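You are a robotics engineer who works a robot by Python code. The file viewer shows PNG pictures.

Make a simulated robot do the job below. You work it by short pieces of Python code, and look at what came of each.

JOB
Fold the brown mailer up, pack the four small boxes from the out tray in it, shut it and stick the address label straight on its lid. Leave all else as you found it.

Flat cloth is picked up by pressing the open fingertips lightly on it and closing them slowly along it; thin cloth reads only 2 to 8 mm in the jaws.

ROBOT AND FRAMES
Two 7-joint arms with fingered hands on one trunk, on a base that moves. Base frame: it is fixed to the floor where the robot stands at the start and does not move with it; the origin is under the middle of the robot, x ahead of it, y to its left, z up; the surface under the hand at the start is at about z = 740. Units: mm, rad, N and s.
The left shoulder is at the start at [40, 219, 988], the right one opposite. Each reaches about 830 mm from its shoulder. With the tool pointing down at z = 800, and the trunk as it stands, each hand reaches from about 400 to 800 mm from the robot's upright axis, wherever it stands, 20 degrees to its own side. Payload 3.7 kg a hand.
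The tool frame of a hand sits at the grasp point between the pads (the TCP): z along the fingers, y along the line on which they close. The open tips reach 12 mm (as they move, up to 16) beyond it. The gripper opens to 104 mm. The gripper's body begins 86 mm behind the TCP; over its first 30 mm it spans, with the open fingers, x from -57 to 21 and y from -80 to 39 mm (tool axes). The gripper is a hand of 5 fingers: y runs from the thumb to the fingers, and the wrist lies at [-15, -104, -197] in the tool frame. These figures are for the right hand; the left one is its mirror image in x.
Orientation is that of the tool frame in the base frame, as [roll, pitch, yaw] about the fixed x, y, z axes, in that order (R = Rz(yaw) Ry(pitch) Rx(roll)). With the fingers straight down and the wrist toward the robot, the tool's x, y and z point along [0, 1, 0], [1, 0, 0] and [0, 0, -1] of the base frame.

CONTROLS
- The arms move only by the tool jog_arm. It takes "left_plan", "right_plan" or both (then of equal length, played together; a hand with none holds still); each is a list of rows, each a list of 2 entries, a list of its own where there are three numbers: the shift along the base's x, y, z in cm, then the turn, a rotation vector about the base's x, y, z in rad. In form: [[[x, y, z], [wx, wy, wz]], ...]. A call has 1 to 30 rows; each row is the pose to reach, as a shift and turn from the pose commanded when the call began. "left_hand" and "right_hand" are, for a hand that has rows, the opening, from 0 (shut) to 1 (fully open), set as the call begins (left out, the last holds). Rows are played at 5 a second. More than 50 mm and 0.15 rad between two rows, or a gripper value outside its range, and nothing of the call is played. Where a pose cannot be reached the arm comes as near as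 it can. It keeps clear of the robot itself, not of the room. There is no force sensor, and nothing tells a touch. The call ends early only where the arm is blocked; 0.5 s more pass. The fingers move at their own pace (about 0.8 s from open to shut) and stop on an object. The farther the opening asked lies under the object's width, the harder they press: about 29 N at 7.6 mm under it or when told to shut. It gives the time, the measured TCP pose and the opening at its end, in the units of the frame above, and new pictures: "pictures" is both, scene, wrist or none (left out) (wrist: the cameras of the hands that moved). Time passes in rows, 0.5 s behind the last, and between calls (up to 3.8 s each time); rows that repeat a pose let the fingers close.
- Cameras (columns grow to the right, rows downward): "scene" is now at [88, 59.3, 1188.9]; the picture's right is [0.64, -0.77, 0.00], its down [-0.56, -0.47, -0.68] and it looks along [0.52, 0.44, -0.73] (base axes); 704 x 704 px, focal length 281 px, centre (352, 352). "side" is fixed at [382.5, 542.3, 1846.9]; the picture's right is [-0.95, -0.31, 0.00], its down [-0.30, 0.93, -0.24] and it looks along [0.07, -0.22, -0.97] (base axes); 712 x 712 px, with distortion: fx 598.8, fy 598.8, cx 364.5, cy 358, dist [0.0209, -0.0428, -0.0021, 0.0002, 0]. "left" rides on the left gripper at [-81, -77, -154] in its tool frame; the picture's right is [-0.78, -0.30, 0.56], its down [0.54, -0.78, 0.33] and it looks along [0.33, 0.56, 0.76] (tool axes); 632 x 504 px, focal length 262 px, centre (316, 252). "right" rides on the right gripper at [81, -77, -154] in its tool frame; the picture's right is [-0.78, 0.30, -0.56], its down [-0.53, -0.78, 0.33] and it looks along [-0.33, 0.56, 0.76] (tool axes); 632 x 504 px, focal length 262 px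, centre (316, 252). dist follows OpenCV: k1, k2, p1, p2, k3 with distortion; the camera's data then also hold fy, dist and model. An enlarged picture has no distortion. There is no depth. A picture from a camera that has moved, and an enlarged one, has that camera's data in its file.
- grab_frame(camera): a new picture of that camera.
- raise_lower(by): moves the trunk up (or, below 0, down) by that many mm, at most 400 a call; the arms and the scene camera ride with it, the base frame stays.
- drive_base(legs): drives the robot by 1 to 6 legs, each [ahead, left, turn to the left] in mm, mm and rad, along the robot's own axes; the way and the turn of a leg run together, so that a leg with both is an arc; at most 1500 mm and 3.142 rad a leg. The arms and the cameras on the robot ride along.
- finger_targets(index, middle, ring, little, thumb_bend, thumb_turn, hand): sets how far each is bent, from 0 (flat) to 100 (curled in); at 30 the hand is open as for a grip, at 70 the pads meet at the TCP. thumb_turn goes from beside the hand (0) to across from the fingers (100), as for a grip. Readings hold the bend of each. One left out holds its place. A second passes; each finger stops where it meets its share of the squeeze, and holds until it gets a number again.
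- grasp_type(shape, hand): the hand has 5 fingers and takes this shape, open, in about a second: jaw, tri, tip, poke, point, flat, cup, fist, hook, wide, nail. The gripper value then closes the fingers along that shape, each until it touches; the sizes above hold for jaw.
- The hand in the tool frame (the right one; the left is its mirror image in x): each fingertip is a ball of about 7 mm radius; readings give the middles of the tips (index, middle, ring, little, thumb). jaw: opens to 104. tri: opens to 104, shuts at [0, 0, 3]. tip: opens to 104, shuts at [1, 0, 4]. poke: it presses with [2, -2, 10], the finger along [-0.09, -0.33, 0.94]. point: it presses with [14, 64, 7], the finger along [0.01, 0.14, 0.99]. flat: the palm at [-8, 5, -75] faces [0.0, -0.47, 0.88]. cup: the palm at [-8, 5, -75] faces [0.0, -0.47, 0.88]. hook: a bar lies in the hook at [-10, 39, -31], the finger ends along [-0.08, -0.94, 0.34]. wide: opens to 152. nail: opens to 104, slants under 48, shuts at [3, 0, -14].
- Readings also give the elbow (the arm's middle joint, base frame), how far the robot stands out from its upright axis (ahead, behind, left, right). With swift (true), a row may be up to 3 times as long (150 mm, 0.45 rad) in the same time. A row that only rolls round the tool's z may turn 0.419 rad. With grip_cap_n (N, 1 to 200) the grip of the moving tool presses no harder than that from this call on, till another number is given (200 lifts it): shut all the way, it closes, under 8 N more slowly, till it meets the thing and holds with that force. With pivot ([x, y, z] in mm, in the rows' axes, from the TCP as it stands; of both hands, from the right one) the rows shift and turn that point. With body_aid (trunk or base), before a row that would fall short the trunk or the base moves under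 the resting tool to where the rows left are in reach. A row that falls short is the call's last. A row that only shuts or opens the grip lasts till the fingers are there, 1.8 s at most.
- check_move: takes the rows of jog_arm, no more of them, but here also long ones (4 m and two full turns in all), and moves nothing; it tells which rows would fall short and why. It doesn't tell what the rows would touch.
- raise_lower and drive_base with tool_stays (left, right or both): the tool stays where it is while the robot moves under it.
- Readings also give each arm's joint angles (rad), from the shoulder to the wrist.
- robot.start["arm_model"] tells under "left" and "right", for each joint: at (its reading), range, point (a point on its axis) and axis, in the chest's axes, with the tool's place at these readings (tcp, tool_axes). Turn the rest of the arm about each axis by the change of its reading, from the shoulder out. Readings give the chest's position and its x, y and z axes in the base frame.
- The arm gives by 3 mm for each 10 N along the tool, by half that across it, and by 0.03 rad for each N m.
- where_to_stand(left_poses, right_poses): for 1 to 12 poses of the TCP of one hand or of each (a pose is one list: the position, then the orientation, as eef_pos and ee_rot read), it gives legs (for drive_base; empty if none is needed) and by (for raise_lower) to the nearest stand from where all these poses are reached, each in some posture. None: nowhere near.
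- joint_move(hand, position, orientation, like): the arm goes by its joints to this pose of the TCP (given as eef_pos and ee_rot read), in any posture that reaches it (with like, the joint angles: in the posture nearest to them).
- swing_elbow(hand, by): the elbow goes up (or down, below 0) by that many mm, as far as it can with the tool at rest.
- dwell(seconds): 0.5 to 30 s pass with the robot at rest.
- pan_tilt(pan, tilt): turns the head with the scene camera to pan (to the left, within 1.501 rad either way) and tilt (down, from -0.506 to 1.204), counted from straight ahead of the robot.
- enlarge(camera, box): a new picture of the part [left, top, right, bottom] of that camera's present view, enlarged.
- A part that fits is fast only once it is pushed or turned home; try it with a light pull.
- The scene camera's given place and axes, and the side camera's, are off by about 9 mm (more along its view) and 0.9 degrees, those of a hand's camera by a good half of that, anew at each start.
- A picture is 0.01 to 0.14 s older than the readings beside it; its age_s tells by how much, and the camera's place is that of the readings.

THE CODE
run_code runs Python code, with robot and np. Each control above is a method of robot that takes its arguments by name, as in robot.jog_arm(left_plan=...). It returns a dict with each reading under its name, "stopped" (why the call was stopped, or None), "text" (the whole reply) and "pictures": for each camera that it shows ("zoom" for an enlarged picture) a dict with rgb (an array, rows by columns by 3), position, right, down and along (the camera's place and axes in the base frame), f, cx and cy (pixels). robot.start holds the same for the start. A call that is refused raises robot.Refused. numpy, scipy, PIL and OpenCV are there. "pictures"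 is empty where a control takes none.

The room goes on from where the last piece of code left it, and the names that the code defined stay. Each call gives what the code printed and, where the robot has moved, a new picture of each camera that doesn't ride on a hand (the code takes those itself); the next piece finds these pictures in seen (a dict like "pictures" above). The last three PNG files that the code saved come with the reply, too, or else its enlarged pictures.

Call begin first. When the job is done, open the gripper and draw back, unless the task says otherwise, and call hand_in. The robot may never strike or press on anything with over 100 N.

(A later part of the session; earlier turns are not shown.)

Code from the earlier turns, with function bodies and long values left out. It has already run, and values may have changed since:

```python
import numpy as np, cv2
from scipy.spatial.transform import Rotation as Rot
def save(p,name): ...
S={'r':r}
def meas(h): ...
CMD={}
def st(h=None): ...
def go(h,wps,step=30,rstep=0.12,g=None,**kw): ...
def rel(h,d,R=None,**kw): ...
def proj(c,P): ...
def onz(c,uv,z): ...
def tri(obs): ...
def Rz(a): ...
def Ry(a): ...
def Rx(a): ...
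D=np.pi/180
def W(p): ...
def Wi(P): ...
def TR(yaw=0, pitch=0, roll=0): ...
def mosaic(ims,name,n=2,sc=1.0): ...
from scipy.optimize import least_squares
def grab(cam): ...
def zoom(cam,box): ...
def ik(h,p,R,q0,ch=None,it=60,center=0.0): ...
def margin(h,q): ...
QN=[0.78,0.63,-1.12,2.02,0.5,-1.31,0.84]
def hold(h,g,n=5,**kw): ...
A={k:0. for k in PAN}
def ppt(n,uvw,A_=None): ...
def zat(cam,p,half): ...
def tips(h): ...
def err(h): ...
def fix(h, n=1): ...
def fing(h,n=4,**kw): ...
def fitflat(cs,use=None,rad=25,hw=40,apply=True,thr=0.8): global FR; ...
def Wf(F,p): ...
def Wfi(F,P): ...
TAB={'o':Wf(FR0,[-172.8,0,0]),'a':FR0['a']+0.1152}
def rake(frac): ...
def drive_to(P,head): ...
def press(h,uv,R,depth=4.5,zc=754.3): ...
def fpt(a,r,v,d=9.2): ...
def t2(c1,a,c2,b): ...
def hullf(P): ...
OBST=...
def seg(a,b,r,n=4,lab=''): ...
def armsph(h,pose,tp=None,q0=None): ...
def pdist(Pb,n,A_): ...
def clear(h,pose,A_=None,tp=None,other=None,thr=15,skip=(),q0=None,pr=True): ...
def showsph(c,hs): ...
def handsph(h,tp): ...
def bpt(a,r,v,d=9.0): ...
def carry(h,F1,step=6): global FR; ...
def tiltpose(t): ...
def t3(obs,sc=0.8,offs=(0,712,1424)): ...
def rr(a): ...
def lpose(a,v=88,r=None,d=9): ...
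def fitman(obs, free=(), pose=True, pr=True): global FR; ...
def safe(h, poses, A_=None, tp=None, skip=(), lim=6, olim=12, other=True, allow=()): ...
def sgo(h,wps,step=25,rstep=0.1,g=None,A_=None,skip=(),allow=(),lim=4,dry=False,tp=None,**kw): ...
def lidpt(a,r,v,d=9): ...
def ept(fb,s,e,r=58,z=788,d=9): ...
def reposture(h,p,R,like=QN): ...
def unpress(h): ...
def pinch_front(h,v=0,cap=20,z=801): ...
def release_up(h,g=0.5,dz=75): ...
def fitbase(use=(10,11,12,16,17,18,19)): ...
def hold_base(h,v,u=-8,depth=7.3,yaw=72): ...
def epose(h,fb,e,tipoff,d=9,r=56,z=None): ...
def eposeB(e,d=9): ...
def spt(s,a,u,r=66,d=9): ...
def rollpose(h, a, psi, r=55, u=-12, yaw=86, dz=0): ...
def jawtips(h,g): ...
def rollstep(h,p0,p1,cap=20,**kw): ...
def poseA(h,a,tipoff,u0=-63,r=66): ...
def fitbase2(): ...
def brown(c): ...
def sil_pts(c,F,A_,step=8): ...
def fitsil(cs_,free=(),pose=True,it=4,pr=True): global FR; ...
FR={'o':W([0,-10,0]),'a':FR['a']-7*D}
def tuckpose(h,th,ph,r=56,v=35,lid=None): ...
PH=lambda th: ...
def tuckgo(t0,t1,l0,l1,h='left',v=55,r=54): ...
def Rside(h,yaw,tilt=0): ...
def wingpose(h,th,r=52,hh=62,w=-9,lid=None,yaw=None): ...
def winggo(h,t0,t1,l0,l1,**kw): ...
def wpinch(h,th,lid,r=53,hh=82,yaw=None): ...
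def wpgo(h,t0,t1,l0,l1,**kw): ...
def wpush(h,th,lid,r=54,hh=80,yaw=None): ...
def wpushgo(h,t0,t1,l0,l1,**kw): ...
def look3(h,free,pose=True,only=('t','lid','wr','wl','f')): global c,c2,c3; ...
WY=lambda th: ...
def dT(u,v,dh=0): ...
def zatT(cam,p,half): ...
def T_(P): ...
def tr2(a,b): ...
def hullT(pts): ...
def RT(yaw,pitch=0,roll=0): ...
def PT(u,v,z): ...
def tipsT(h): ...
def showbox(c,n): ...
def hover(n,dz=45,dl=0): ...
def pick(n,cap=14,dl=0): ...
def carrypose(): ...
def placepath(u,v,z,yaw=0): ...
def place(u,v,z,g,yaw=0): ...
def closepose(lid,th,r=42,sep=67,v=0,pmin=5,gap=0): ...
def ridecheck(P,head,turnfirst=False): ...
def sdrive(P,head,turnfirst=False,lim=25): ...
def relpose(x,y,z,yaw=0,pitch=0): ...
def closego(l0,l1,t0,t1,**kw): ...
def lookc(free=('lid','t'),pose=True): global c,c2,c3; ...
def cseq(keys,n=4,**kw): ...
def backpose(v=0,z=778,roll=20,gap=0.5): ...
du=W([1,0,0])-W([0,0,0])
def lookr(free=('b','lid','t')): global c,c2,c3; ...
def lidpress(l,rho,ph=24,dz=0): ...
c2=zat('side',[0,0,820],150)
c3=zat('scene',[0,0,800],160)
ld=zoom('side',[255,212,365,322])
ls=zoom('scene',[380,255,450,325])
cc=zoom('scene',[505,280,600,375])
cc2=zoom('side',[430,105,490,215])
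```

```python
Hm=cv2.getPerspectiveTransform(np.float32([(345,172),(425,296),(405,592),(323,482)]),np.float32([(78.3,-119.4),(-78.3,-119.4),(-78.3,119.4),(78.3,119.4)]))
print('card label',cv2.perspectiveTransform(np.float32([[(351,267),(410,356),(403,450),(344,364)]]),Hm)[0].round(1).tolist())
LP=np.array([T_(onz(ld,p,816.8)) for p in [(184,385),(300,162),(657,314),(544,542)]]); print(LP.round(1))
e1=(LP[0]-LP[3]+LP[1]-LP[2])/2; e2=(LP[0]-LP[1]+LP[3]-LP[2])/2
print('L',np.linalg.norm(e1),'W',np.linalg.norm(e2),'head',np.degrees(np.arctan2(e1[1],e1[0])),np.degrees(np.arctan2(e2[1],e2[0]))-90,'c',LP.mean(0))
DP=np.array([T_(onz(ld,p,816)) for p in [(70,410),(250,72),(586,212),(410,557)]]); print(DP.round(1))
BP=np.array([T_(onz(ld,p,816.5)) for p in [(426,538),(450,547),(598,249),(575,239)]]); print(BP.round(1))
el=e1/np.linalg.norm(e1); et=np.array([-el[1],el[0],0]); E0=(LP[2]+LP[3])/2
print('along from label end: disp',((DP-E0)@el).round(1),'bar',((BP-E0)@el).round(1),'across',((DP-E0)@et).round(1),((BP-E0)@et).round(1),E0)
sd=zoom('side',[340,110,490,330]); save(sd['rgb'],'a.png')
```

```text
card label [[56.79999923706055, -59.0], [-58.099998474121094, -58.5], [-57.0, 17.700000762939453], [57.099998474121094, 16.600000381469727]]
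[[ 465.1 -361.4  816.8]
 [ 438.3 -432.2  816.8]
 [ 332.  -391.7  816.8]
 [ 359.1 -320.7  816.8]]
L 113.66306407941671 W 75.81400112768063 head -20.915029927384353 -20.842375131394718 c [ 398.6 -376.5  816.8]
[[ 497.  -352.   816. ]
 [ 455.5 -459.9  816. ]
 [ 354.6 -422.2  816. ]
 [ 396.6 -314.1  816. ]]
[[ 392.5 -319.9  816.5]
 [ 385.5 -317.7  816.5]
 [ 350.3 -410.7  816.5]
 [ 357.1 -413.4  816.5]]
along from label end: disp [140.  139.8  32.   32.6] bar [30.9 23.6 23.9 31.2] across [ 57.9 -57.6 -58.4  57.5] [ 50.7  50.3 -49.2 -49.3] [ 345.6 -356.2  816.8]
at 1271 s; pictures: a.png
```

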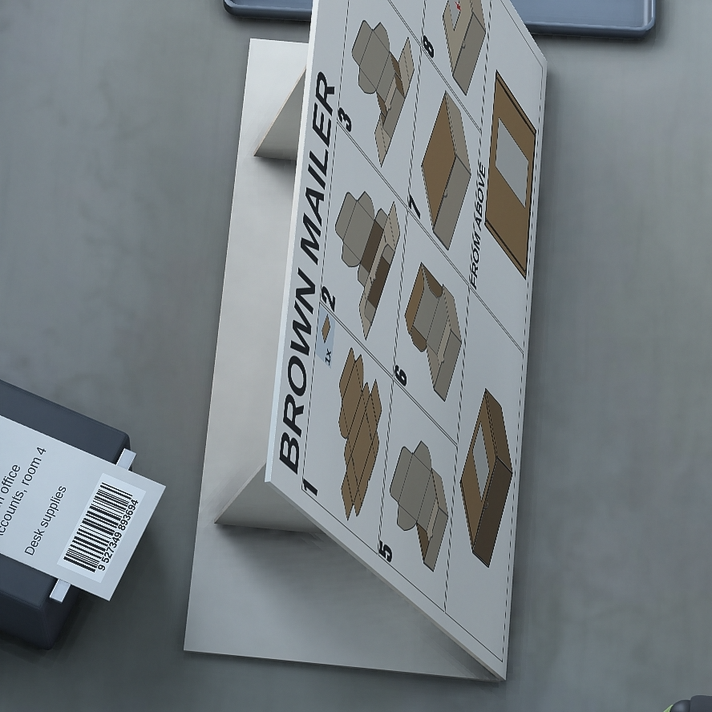

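```python
g0=T_(onz(sd,(215,523),742)); f0=T_(onz(sd,(184,651),742)); b0=T_(onz(sd,(504,680),742)); t0=T_(onz(sd,(268,482),1005)); print('gusset foot',g0.round(0),'foot corner',f0.round(0),'card bottom',b0.round(0),'top',t0.round(0))
CARD_HULL=OBST['card']
OB2={'cardplate':hullT([(122,-310,740),(134,-310,740),(272,-312,1008),(284,-312,1004),(106,-738,740),(118,-738,740),(256,-740,1008),(268,-740,1004)]),
     'gusset':hullT([(u,v,z) for v in (g0[1]+4,g0[1]-300) for u,z in [(125,740),(g0[0]+3,740),(278,1000)]]),
     'cardfoot':hullT([(u,v,z) for u in (122,322) for v in (-312,-740) for z in (738,744)]),
     'disp':hullT([(p[0],p[1],z) for p in DP for z in (740,816)])}
del OBST['card']; OBST.update(OB2)
def Rup(head,tilt=0,frame=None):
    a=head*D; t=tilt*D
    z=np.array([np.cos(a)*np.cos(t),np.sin(a)*np.cos(t),-np.sin(t)]); y=np.array([-np.cos(a)*np.sin(t),-np.sin(a)*np.sin(t),-np.cos(t)])
    return Rz((frame or TAB)['a'])@np.c_[np.cross(y,z),y,z]
def labpose(head,al=10.5,ac=12,back=0,dz=0):
    G=E0+el*al+et*ac; R=Rup(head); return Wf(TAB,G)+[0,0,dz]-R[:,2]*(3.5+back),R
TRI25=[[-9,20,4],[9,20,4],[25,-7,-55],[36,-8,-62],[0,-21,3]]
def clr(h,ps,tp,q0):
    C,r,lab,q,e=armsph(h,ps,tp,q0); out=[]
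    for n,eq in OBST.items():
        d=(C@eq[:,:3].T+eq[:,3]).max(1)-r; i=d.argmin(); out.append((round(d[i]),n,lab[i]))
    return sorted(out)[:4]
for hd in (-30,-35,-40,-45,-50):
    ps=labpose(hd); C,r,lab=handsph('left',TRI25); C=ps[0]+C@ps[1].T; out=[]
    for n,eq in OBST.items():
        d=(C@eq[:,:3].T+eq[:,3]).max(1)-r; i=d.argmin(); out.append((round(d[i]),n,lab[i]))
    print(hd,sorted(out)[:4])
rng=np.random.default_rng(0)
for (u,v,hd,z) in [(-330,-150,-20,1130),(-330,-100,-30,1130),(-300,-250,-15,1130),(-330,-200,-30,1080)]:
    ch=(PT(u,v,z),Rz(TAB['a']+hd*D)); sol=[]
    for k in range(14):
        q0=np.array(QN)+rng.normal(0,1,7)*[.3,.3,.3,.3,1.5,1,2]
        q,e,pts=ik('left',*labpose(-40),q0,ch,center=0.3)
        if e<1: sol.append((round(margin('left',q),2),q.round(1).tolist(),Wfi(TAB,pts[3]).round(0).tolist()))
    print(u,v,hd,z); 
    for s_ in sorted(sol,reverse=True)[:3]: print('   ',s_)
```

```text
gusset foot [ 304. -401.  742.] foot corner [ 317. -319.  742.] card bottom [ 126. -313.  742.] top [ 276. -317. 1005.]
-30 [(-12, 'cardplate', 'cuff'), (13, 'disp', 'tip0'), (19, 'cardfoot', 'f1'), (23, 'table', 'f1')]
-35 [(0, 'cardplate', 'cuff'), (12, 'disp', 'tip0'), (19, 'cardfoot', 'f1'), (23, 'table', 'f1')]
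-40 [(11, 'cardplate', 'cuff'), (11, 'disp', 'tip0'), (19, 'cardfoot', 'f1'), (23, 'table', 'f1')]
-45 [(11, 'disp', 'tip0'), (18, 'cardplate', 'palm'), (19, 'cardfoot', 'f1'), (23, 'table', 'f1')]
-50 [(10, 'disp', 'tip0'), (19, 'cardfoot', 'f1'), (22, 'cardplate', 'palm'), (23, 'table', 'f1')]
-330 -150 -20 1130
    (0.72, [1.2, 0.3, -1.7, 1.1, 0.5, -0.5, -2.0], [81.0, 17.0, 1026.0])
    (0.72, [1.2, 0.3, -1.7, 1.1, 0.5, -0.5, -2.0], [80.0, 18.0, 1025.0])
    (0.72, [1.2, 0.3, -1.7, 1.1, 0.5, -0.5, -2.0], [80.0, 18.0, 1025.0])
-330 -100 -30 1130
    (0.84, [1.2, 0.4, -1.6, 1.2, 0.4, -0.6, -1.9], [108.0, 31.0, 1019.0])
    (0.84, [1.2, 0.4, -1.6, 1.2, 0.4, -0.6, -1.9], [107.0, 31.0, 1017.0])
    (0.84, [1.2, 0.4, -1.6, 1.2, 0.4, -0.6, -1.9], [107.0, 31.0, 1017.0])
-300 -250 -15 1130
    (0.87, [1.2, 0.5, -1.7, 1.4, 0.4, -0.5, -2.0], [86.0, 20.0, 1027.0])
    (0.86, [1.2, 0.5, -1.7, 1.4, 0.4, -0.5, -2.0], [87.0, 19.0, 1028.0])
    (0.85, [1.2, 0.5, -1.7, 1.4, 0.4, -0.5, -2.0], [87.0, 19.0, 1029.0])
-330 -200 -30 1080
    (0.95, [1.2, 0.8, -1.6, 1.6, 0.5, -0.7, -2.0], [113.0, 38.0, 1004.0])
    (0.95, [1.2, 0.8, -1.6, 1.6, 0.5, -0.7, -2.0], [113.0, 38.0, 1004.0])
    (0.95, [1.2, 0.8, -1.6, 1.6, 0.5, -0.7, -2.0], [113.0, 38.0, 1003.0])
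at 1271 s; pictures: none, as the robot has not moved
```

```python
sgo('right',[relpose(400,-200,890,10,15)])
sdrive(PT(-620,-60,0),TAB['a']-25*D)
hold('left',0.25,n=3)
QU=[1.0,0.8,-1.4,2.0,0.4,-0.7,-2.0]
p,_=relpose(520,190,930); R=Rup(-47)
print(Wfi(TAB,p),Wfi(TAB,CMD['left'][0]))
reposture('left',p,R,like=QU)
print(np.round(S['r']['left_fingertips']).tolist())
```

```text
ride: [('sl', 80, 'Ltip0'), ('rl', 80, 'Ltip0'), ('f', 81, 'Ltip0')]
robot at [-725.9  -47.  1130.9] -27.161490283165957
[ -64.6 -105.4  930. ] [-101.8   70.   900.4]
target q [1.2, 1.14, -1.52, 2.21, 0.5, -0.81, -2.08] 0.0 elbow [-339.2  313.5 1079.7]
left pos [ 80.1 309.  929.9] err [ 0.9 -0.5 -0.1] rerr [-0.0, 0.002, -0.003] w 25.8 q [1.199, 1.145, -1.508, 2.218, 0.506, -0.815, -2.087] elb [-196.3, 675.3, 1077.8]
[[-8.0, 20.0, 4.0], [8.0, 20.0, 3.0], [25.0, -6.0, -55.0], [36.0, -8.0, -60.0], [-0.0, -21.0, 3.0]]
at 1282 s; pictures: scene, side
```

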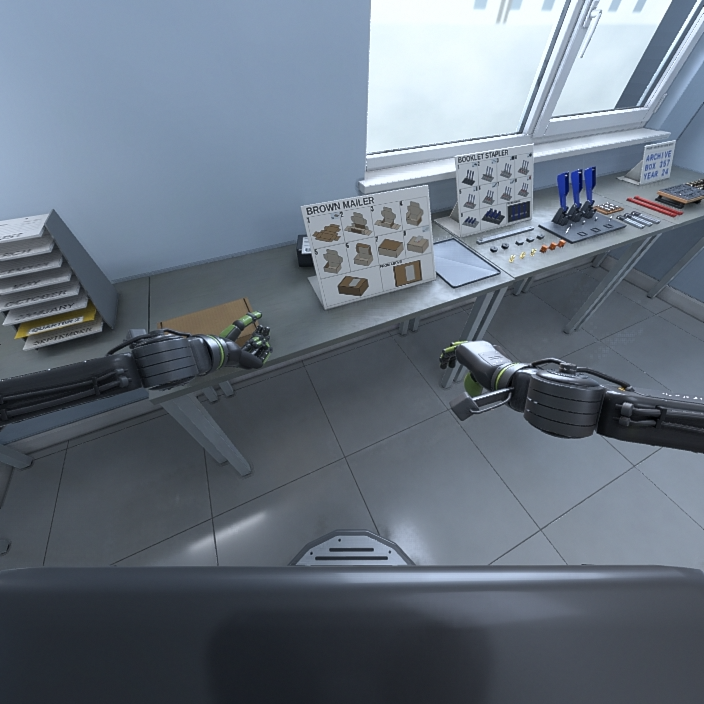

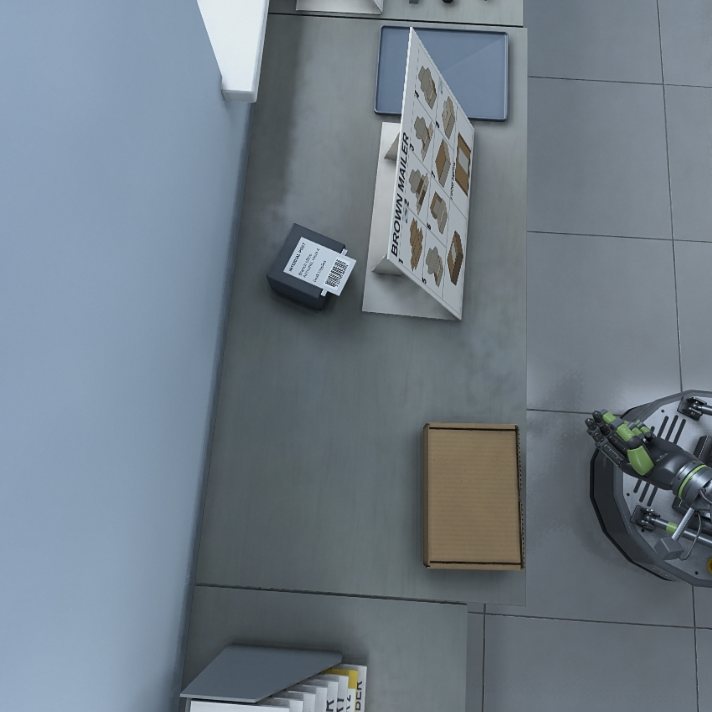

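```python
sdrive(PT(-330,-150,0),TAB['a']-25*D)
path=[labpose(-47,al=-5,ac=130,dz=45),labpose(-47,al=0,ac=80,dz=0)]
sgo('left',path+[labpose(-47,al=4,ac=45),labpose(-47,al=11,ac=12)],dry=True)
sgo('left',path,step=18); fix('left')
def showlab(c,P=None):
    im=c['rgb'].copy(); uv=proj(c,np.array([Wf(TAB,p) for p in LP]) if P is None else P); cv2.polylines(im,[np.round((uv-0.5)*8).astype(np.int32)],True,(255,0,255),1,cv2.LINE_AA,3); return im
cl=zatT('left',E0+el*30,110); cq=zatT('scene',E0+el*20+et*20,110); cd=zatT('side',E0+el*20,130)
mosaic([showlab(cl),showlab(cq),showlab(cd)],'a.png',3,0.85); print(tipsT('left')[[0,1,4]].round(1)); st()
```

```text
ride: [('sr', 56, 'Lf1'), ('rr', 56, 'Lf1'), ('f', 57, 'Lf1')]
robot at [-440.5 -150.6 1130.8] -26.87042140715003
left near: disp-tip0 10@14; cardfoot-f1 18@12; cardplate-palm 20@14
[[ 379.4 -277.7  796.9]
 [ 367.3 -287.7  796.3]
 [ 373.7 -282.1  837.6]]
left pos [544.1 244.4 816.6] err [-0.2 -1.  -0.2] rerr [-0.002, 0.001, 0.003] w 25.8 q [1.147, 0.665, -1.576, 1.33, 0.635, -0.417, -2.323] elb [181.7, 541.0, 1024.7]
right pos [192.4 -67.2 892. ] err [-0.3 -1.8  0.4] rerr [0.0, 0.0, 0.0] w 77.7 q [1.337, 1.244, -1.679, 2.513, 0.365, -1.134, 1.391] elb [-106.2, -332.5, 1102.4]
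at 1289 s; pictures: scene, side, a.png
```

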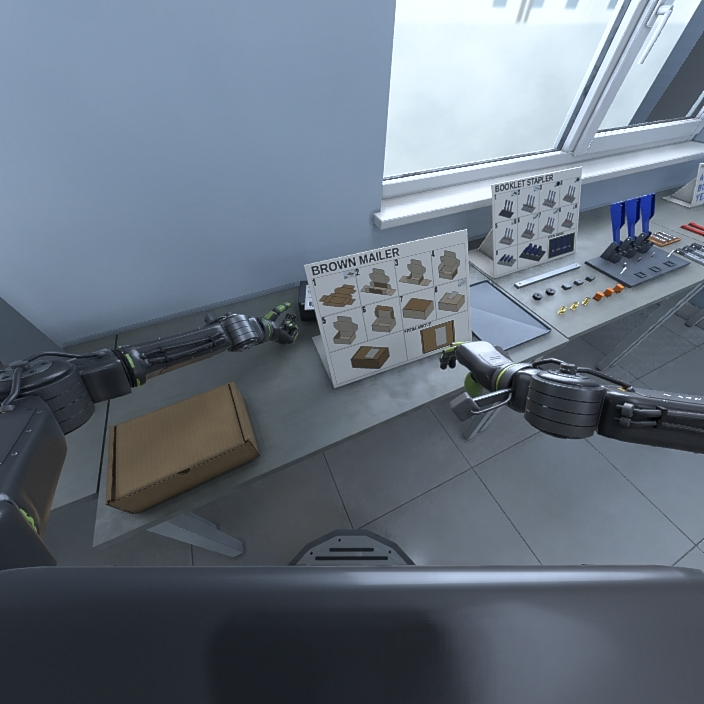

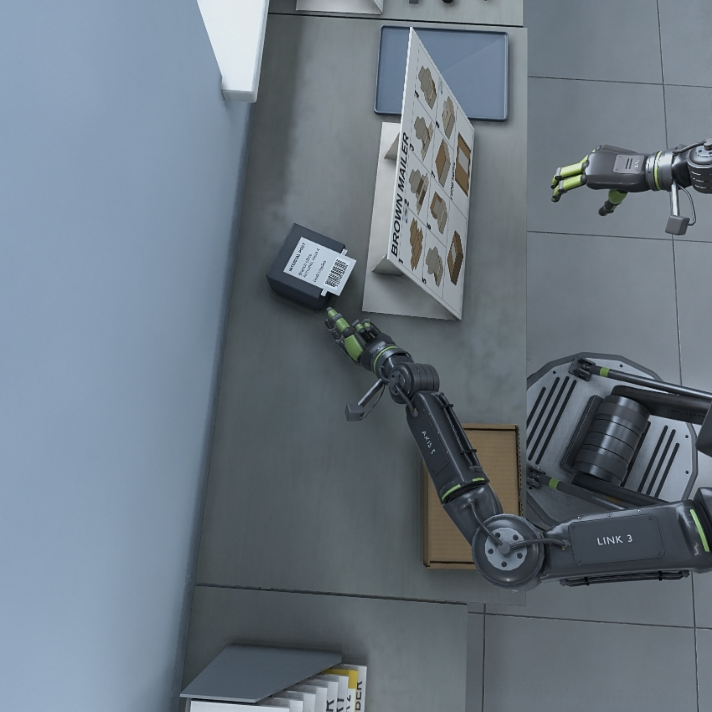

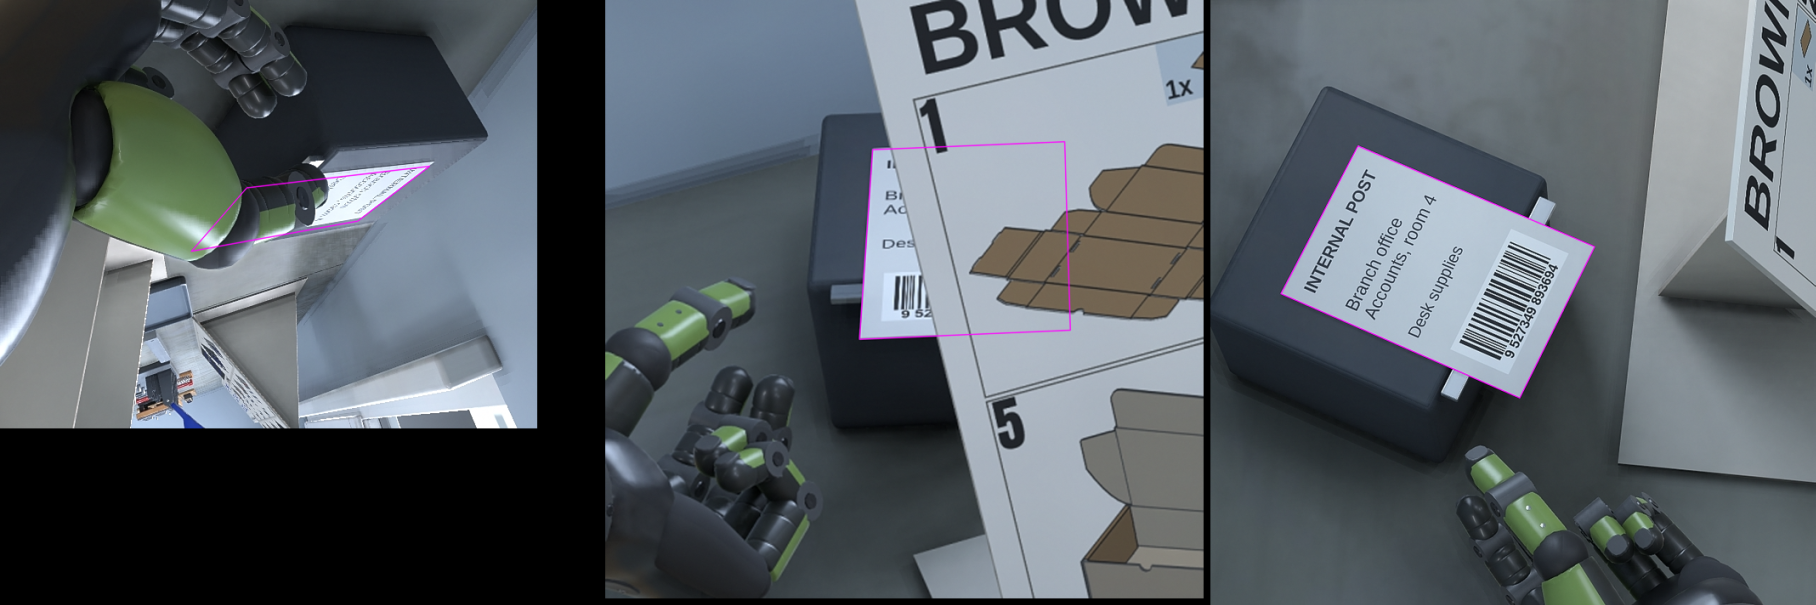

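```python
off=CMD['left'][0]-labpose(-47,al=0,ac=80)[0]
sgo('left',[(labpose(-47,al=4,ac=45)[0]+off,None),(labpose(-47,al=11,ac=14)[0]+off,None)],step=10,olim=0) if False else go('left',[(labpose(-47,al=4,ac=45)[0]+off,None),(labpose(-47,al=11,ac=14)[0]+off,None)],step=10)
t=tipsT('left')[[0,1,4]]; print('al',((t-E0)@el).round(1),'ac',((t-E0)@et).round(1),'z',t[:,2].round(1),err('left'))
cl=zatT('left',E0+el*20,80); cq=zatT('scene',E0+el*10+et*30,90); cd=zatT('side',E0+el*10,130)
mosaic([showlab(cl),showlab(cq),showlab(cd)],'a.png',3,0.85)
```

```text
al [10.8  3.   6.8] ac [21.8  8.2 15.6] z [796.2 795.6 836.9] [-3.2  2.8 -0.9]
at 1291 s; pictures: scene, side, a.png
```

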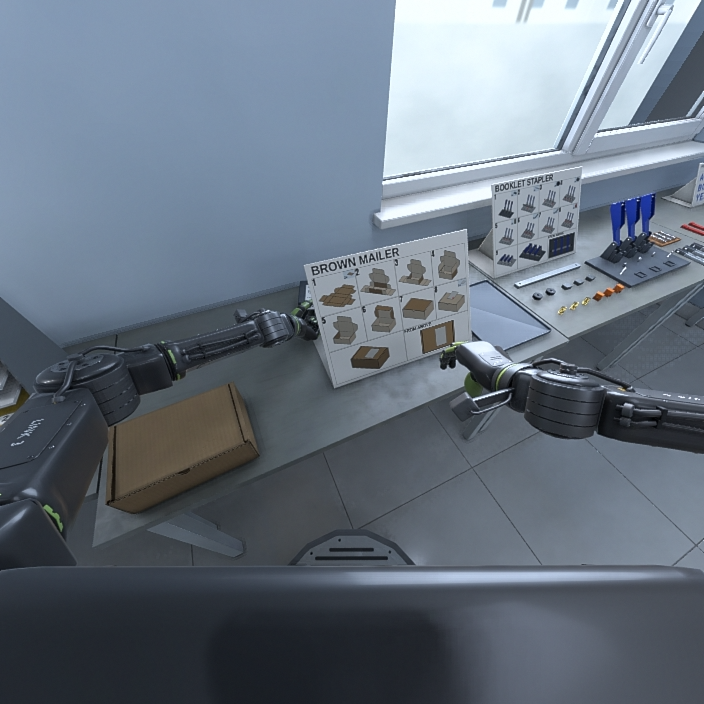

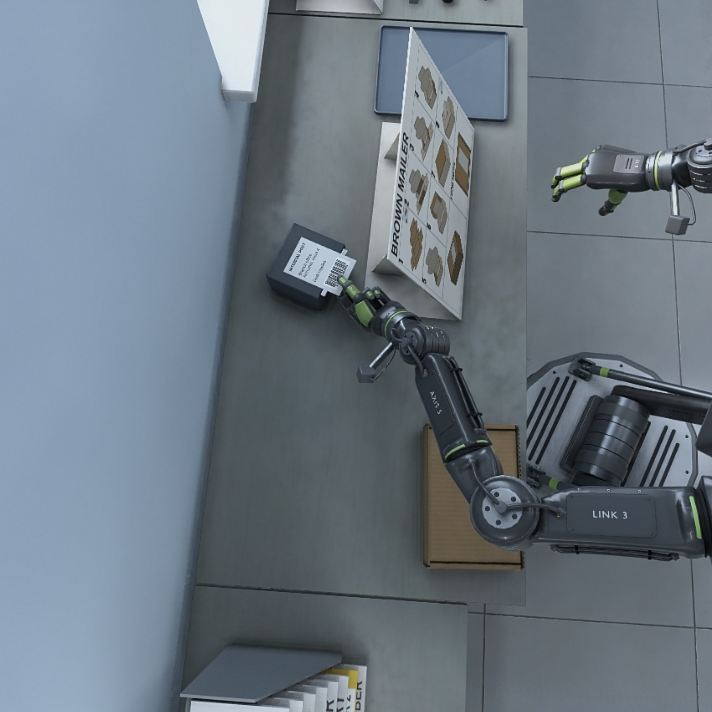

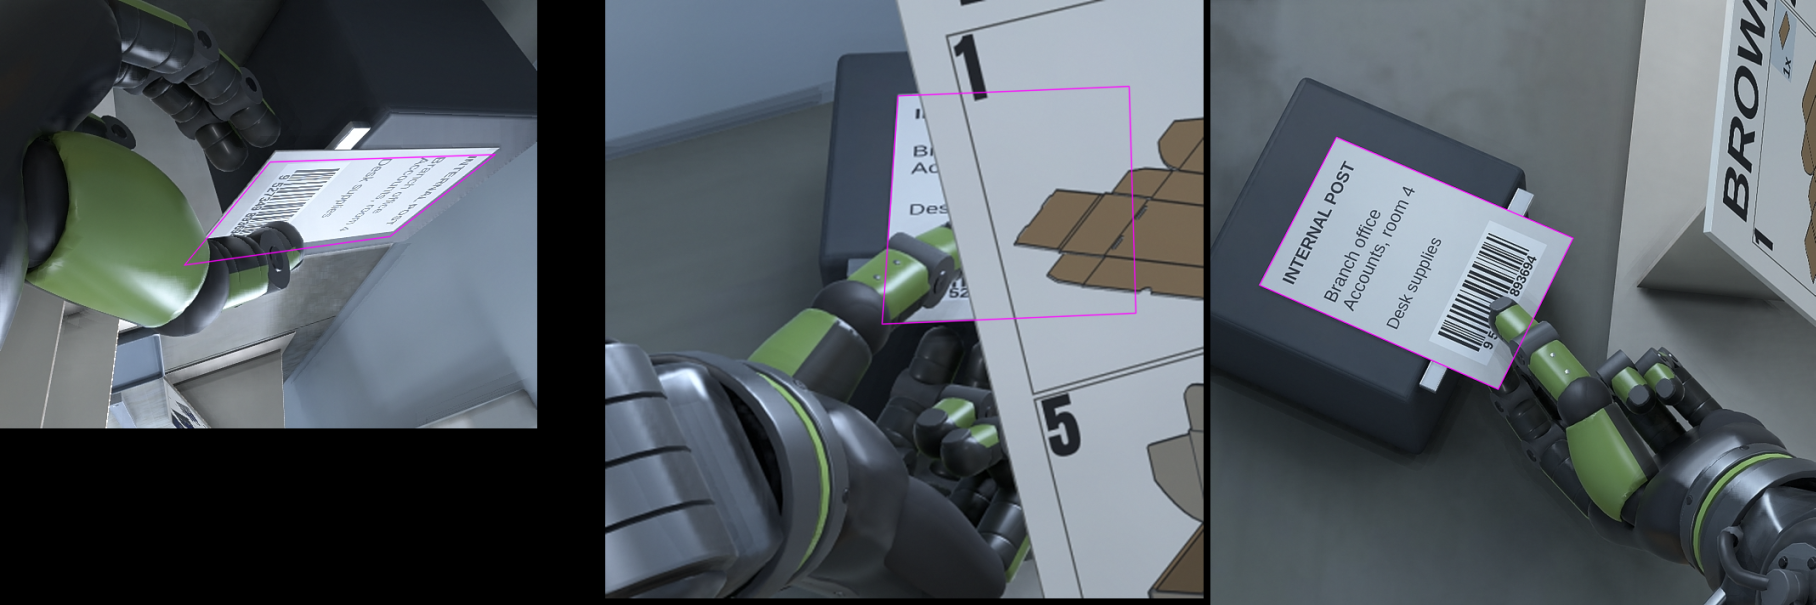

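```python
elW=Wf(TAB,el)-Wf(TAB,[0,0,0]); etW=Wf(TAB,et)-Wf(TAB,[0,0,0])
go('left',(CMD['left'][0]+elW*4.8,None),step=3)
t=tipsT('left')[[0,1,4]]; print('al',((t-E0)@el).round(1),'ac',((t-E0)@et).round(1),'z',t[:,2].round(1),err('left'))
hold('left',0.0,n=8,grip_cap_n=14)
t=tipsT('left')[[0,1,4]]; print('al',((t-E0)@el).round(1),'ac',((t-E0)@et).round(1),'z',t[:,2].round(1),err('left'),S['r']['left_grip_width'])
cl=zatT('left',E0+el*30,80); cq=zatT('scene',E0+el*10+et*30,90); cd=zatT('side',E0+el*30,110)
mosaic([showlab(cl),showlab(cq),showlab(cd)],'a.png',3,0.85)
```

```text
al [17.2  9.4 13.1] ac [20.   6.4 13.8] z [795.6 795.  836.3] [-2.5  0.5 -1.5]
al [17.   9.8 13.4] ac [20.7  3.3 14. ] z [810.8 812.2 821. ] [-2.6  0.4 -1. ] 0.0
at 1294 s; pictures: scene, side, a.png
```

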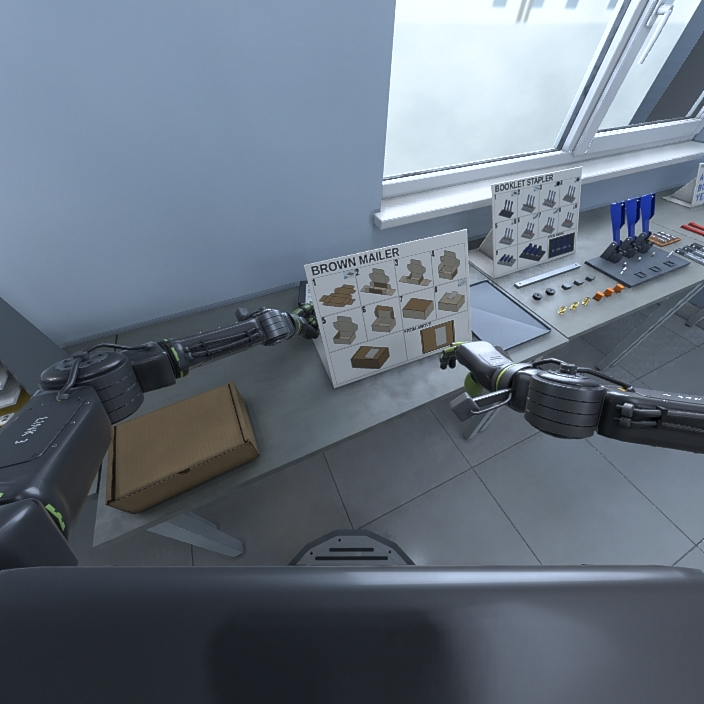

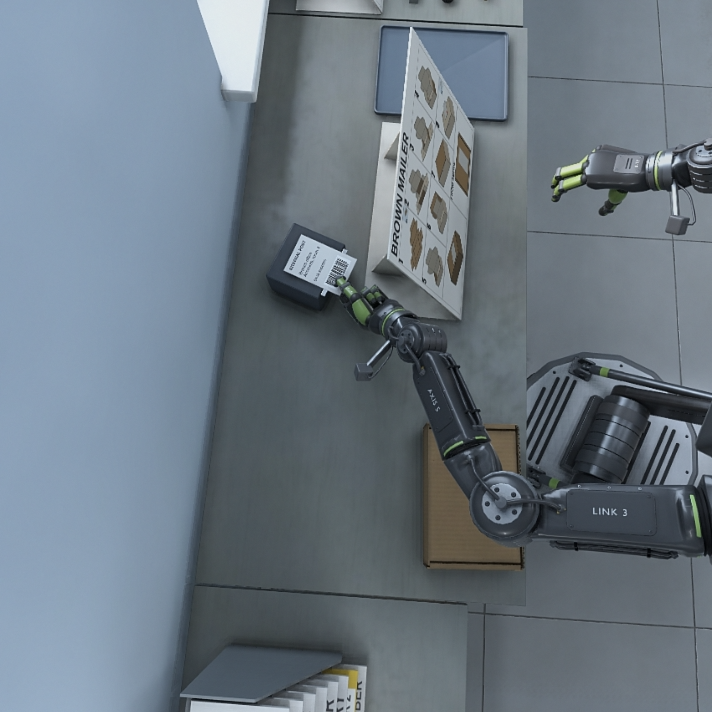

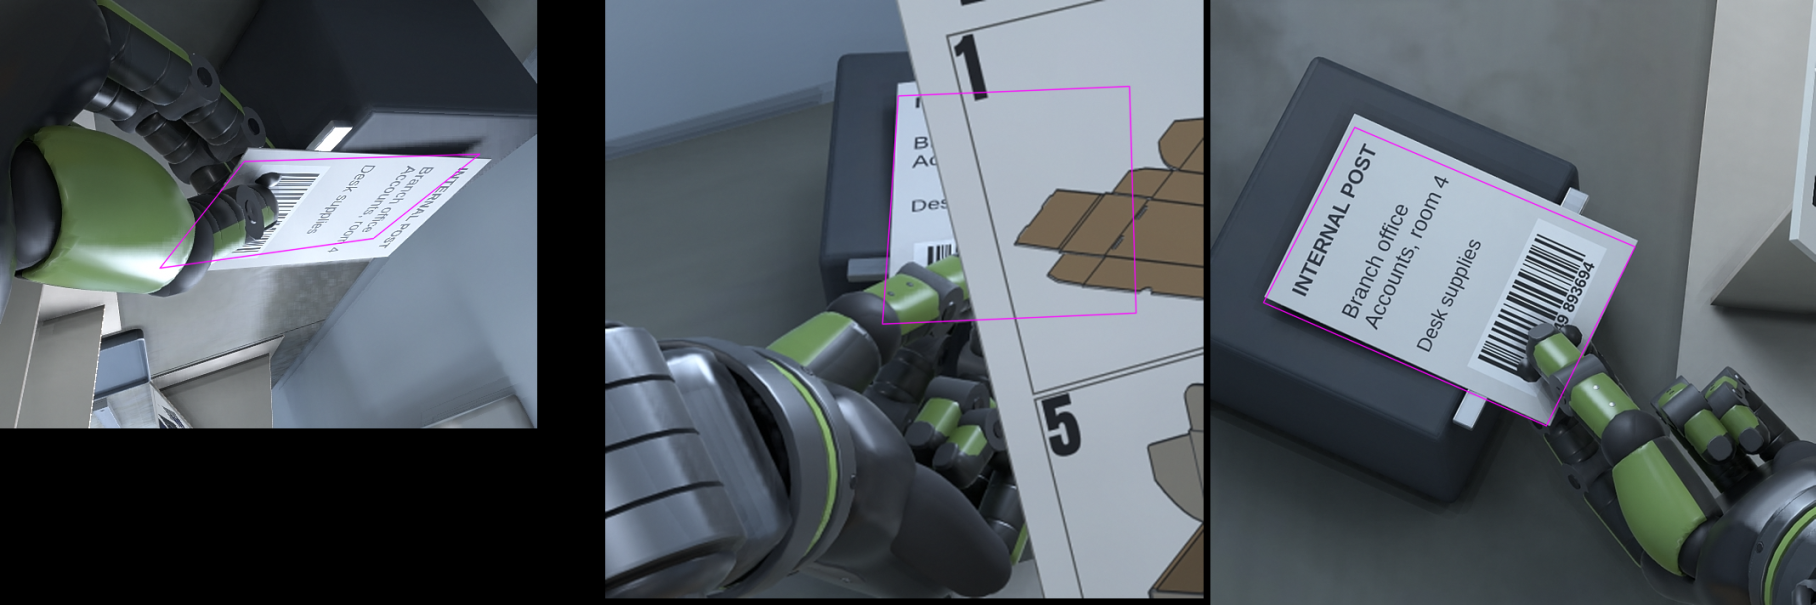

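```python
rel('left',[0,0,8],step=2); rel('left',[0,0,14],step=4)
t=tipsT('left')[[0,1,4]]; print('al',((t-E0)@el).round(1),'ac',((t-E0)@et).round(1),'z',t[:,2].round(1),err('left'),S['r']['left_grip_width'])
cl=zatT('left',E0+el*30+[0,0,22],80); cq=zatT('scene',E0+el*10+et*30,90); cd=zatT('side',E0+el*30,110)
mosaic([showlab(cl),showlab(cq),showlab(cd)],'a.png',3,0.85)
```

```text
al [16.1  7.9 12. ] ac [22.5  4.7 14.2] z [832.5 834.7 843.5] [-2.8  2.4 -1.3] 0.0
at 1297 s; pictures: scene, side, a.png
```

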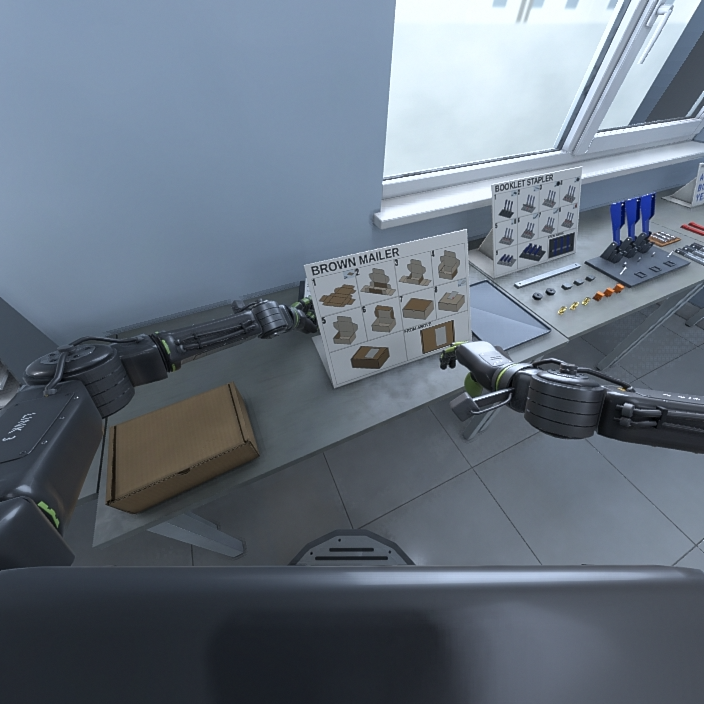

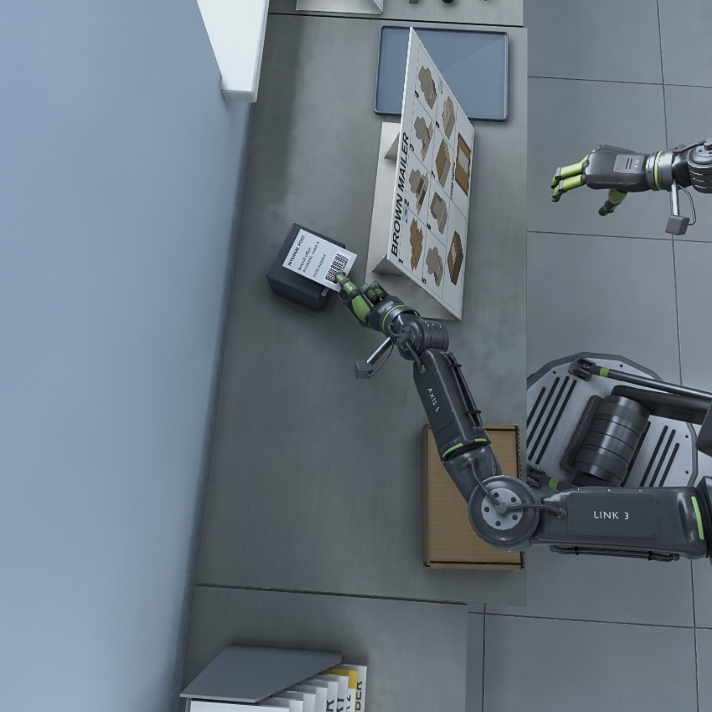

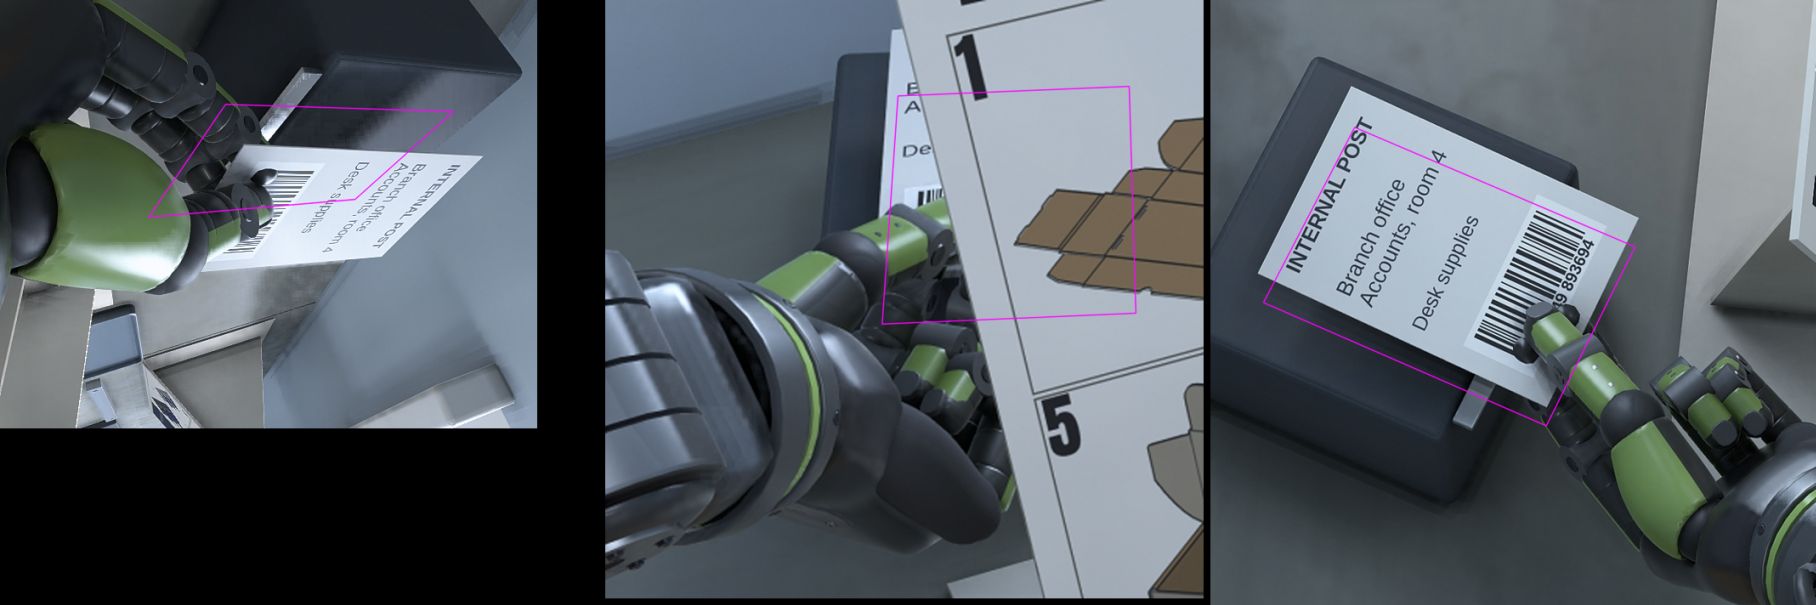

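```python
p=Wfi(TAB,CMD['left'][0])
sgo('left',[(PT(p[0]+10,p[1]+110,870),None),(PT(300,-130,900),Rup(-35))],step=16)
pc=Wfi(TAB,CMD['left'][0])+np.array([45,-20,0])
cl=zatT('left',pc,85); cq=zatT('scene',pc,85); cd=zatT('side',pc,85)
save(cl['rgb'],'a.png'); save(cq['rgb'],'b.png'); save(cd['rgb'],'c.png'); st()
```

```text
left pos [434.9 372.2 898.7] err [-4.2 -0.6 -1.3] rerr [0.001, -0.006, -0.001] w 0.0 q [1.108, 1.185, -1.47, 2.039, 0.417, -0.756, -1.995] elb [87.9, 669.9, 1071.8]
right pos [192.6 -66.8 892. ] err [-0.1 -1.4  0.4] rerr [0.0, 0.0, 0.0] w 77.7 q [1.337, 1.244, -1.679, 2.512, 0.365, -1.133, 1.389] elb [-106.2, -332.5, 1102.4]
at 1301 s; pictures: scene, side, a.png, b.png, c.png
```

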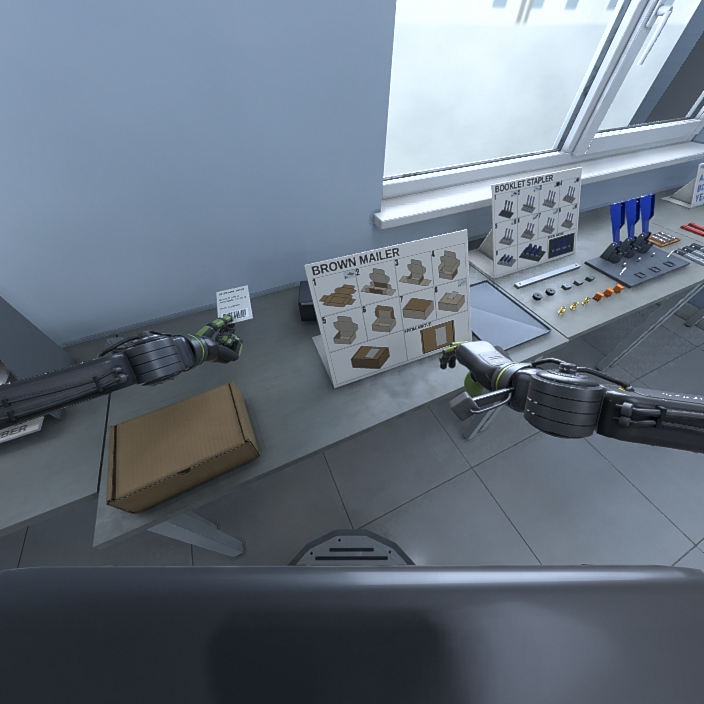

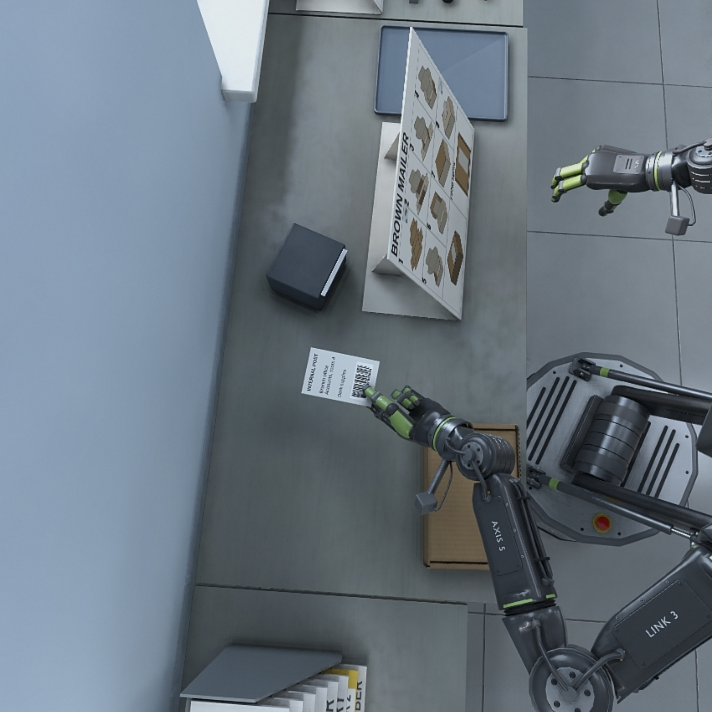

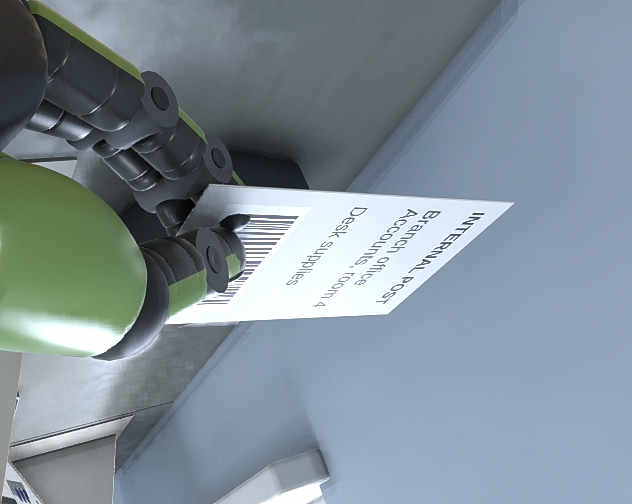

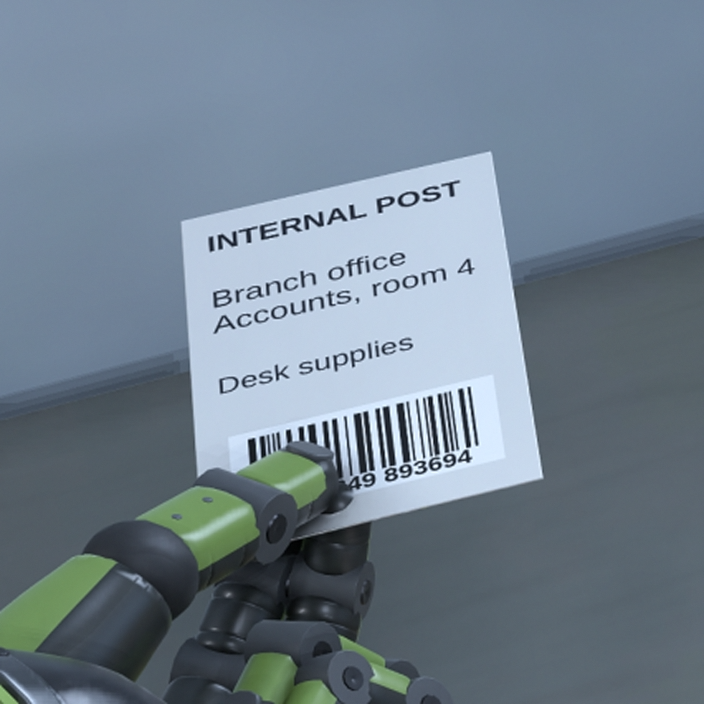

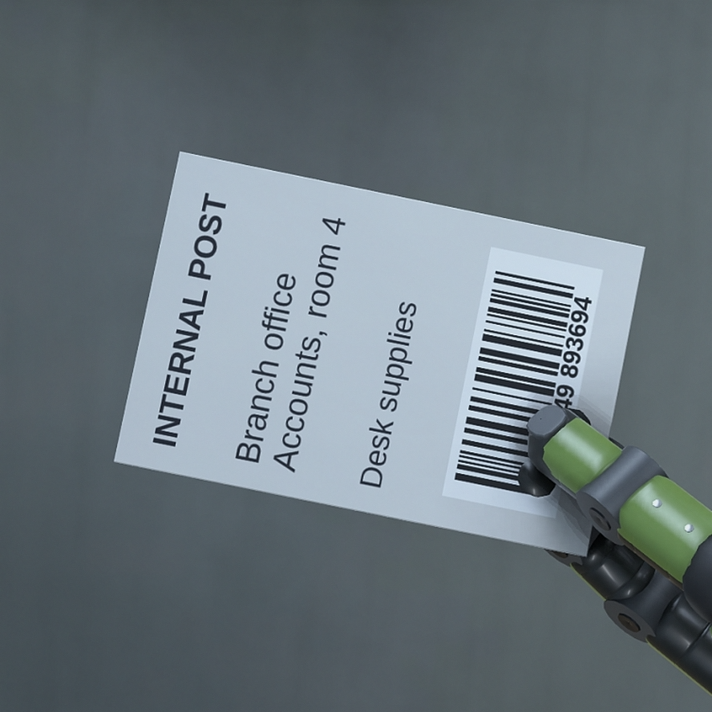

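```python
LC={'TL':[56.85,37.9,0],'TR':[56.85,-37.9,0],'BR':[-56.85,-37.9,0],'BL':[-56.85,37.9,0]}
def fitlabel(obs,p0,R0):
    def f(x):
        R=Rot.from_rotvec(x[3:]).as_matrix()@R0; out=[]
        for c,k,px in obs:
            P=p0+x[:3]+R@np.array(LC[k]); out.append((proj(c,P)[0]-px)*np.linalg.norm(P-c['position'])/c['f'])
        return np.concatenate(out)
    s=least_squares(f,np.zeros(6),x_scale=[1,1,1,.01,.01,.01]); print('res',np.abs(s.fun).max().round(2))
    return p0+s.x[:3],Rot.from_rotvec(s.x[3:]).as_matrix()@R0
obs=[(cl,'TL',(514,203)),(cl,'TR',(387,314)),(cl,'BL',(209,184)),(cq,'TL',(181,221)),(cq,'TR',(491,151)),(cq,'BR',(543,478)),(cd,'TL',(114,461)),(cd,'TR',(180,151)),(cd,'BR',(645,247)),(cd,'BL',(586,556))]
pL,RL=fitlabel(obs,Wf(TAB,pc),Rz(TAB['a']-9*D))
pm,Rm=meas('left')
print('label rpy in TAB',np.degrees(Rot.from_matrix(Rz(-TAB['a'])@RL).as_euler('xyz')).round(1),Wfi(TAB,pL).round(1))
LinH=(Rm.T@(pL-pm),Rm.T@RL); print(LinH[0].round(1),LinH[1].round(3))
print('tips in label frame',((pm+np.array(S['r']['left_fingertips'])@Rm.T-pL)@RL)[[0,1,4]].round(1))
def lidz(u): return ppt('lid',[155.2+(76.7-u),0,-1.6])[2]
print('lid top',lidz(57),lidz(-57))
def laypose(tilt,gap=0.5,uc=0,vc=-20.8,yaw=0,roll=0):
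    Rl=Rz(yaw*D)@Ry(tilt*D)@Rx(roll*D); far=np.array([uc+56.85,vc,lidz(uc+57)+gap]); pl=far-Rl@np.array([56.85,0,0])
    Rl=Rz(FR['a'])@Rl; R=Rl@LinH[1].T
    return W(pl)-R@LinH[0],R
for tl in (10,12,14,16,18,20):
    ps=laypose(tl); print(tl,Wi(ps[0]).round(0),safe('left',[ps],other=False)[1])
```

```text
res 2.16
label rpy in TAB [-3.8 -6.2 -6.7] [ 341.3 -150.3  905.3]
[-9.3 -6.3 49.2] [[-0.5 -0.9 -0. ]
 [-0.1  0.1 -1. ]
 [ 0.9 -0.5 -0.1]]
tips in label frame [[-42.6  20.7  -5. ]
 [-48.3   7.8  -4.8]
 [-44.7  12.4   5.2]]
lid top 821.6243108368702 820.0326222782077
10 [-47.  -6. 840.] t-f1 -3@0; lid-f1 -3@0; f-f0 -0@0
12 [-46.  -6. 844.] t-f1 -0@0; lid-f1 -0@0; f-f1 2@0
14 [-45.  -6. 847.] lid-f1 4@0; t-f1 4@0; f-f1 5@0
16 [-44.  -6. 851.] lid-f1 8@0; t-f1 8@0; f-f1 9@0
18 [-43.  -6. 854.] t-f1 13@0; lid-f1 13@0; f-f1 13@0
20 [-42.  -6. 858.] f-f1 17@0; t-f1 17@0; lid-f1 17@0
at 1301 s; pictures: none, as the robot has not moved
```

```python
tgt=W([-520,-40,0])
sdrive(tgt,TAB['a']-25*D)
p,_=relpose(480,110,915); sgo('left',[(p,Rup(-47,8))],step=18)
sdrive(tgt,FR['a'])
ps=laypose(15,gap=25)
sgo('left',[(ps[0]+[0,0,15],ps[1]),ps],step=12); fix('left')
c2=zat('side',[0,0,820],150); c3=zat('scene',[0,0,830],150)
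def labnow():
    pm,Rm=meas('left'); return pm+Rm@LinH[0],Rm@LinH[1]
def showlab2(c,pose=None,target=True):
    p,R=pose or labnow(); im=c['rgb'].copy()
    def pl(P,col): cv2.polylines(im,[np.round((proj(c,P)-0.5)*8).astype(np.int32)],True,col,1,cv2.LINE_AA,3)
    pl(p+np.array(list(LC.values()))@R.T,(255,0,255))
    if target: pl(W(np.array([[u,-20.8+v,lidz(u)] for u,v,_ in LC.values()])),(0,255,0))
    return im
mosaic([showlab2(c2),showlab2(c3)],'a.png',2,1.0); st()
```

```text
ride: [('lid', 35, 'Lf1'), ('b', 35, 'Lf1'), ('wr', 39, 'Lf2')]
Traceback (most recent call last):
  File "code151", line 19, in sdrive
    drive_to(P,head)
    ~~~~~~~~^^^^^^^^
  File "code32", line 9, in drive_to
    r=upd(robot.drive_base(legs=legs)); sync()
                                        ~~~~^^
  File "code3", line 10, in sync
    for k in ([h] if h else ['left','right']): CMD[k]=meas(k)
                                                      ~~~~^^^
  File "code3", line 7, in meas
    r=S['r']; return np.array(r[h+'_eef_pos'],float), Rm(r[h+'_ee_rot'])
                                                      ~~^^^^^^^^^^^^^^^^
TypeError: 'numpy.ndarray' object is not callable
at 1303 s; pictures: scene, side
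```

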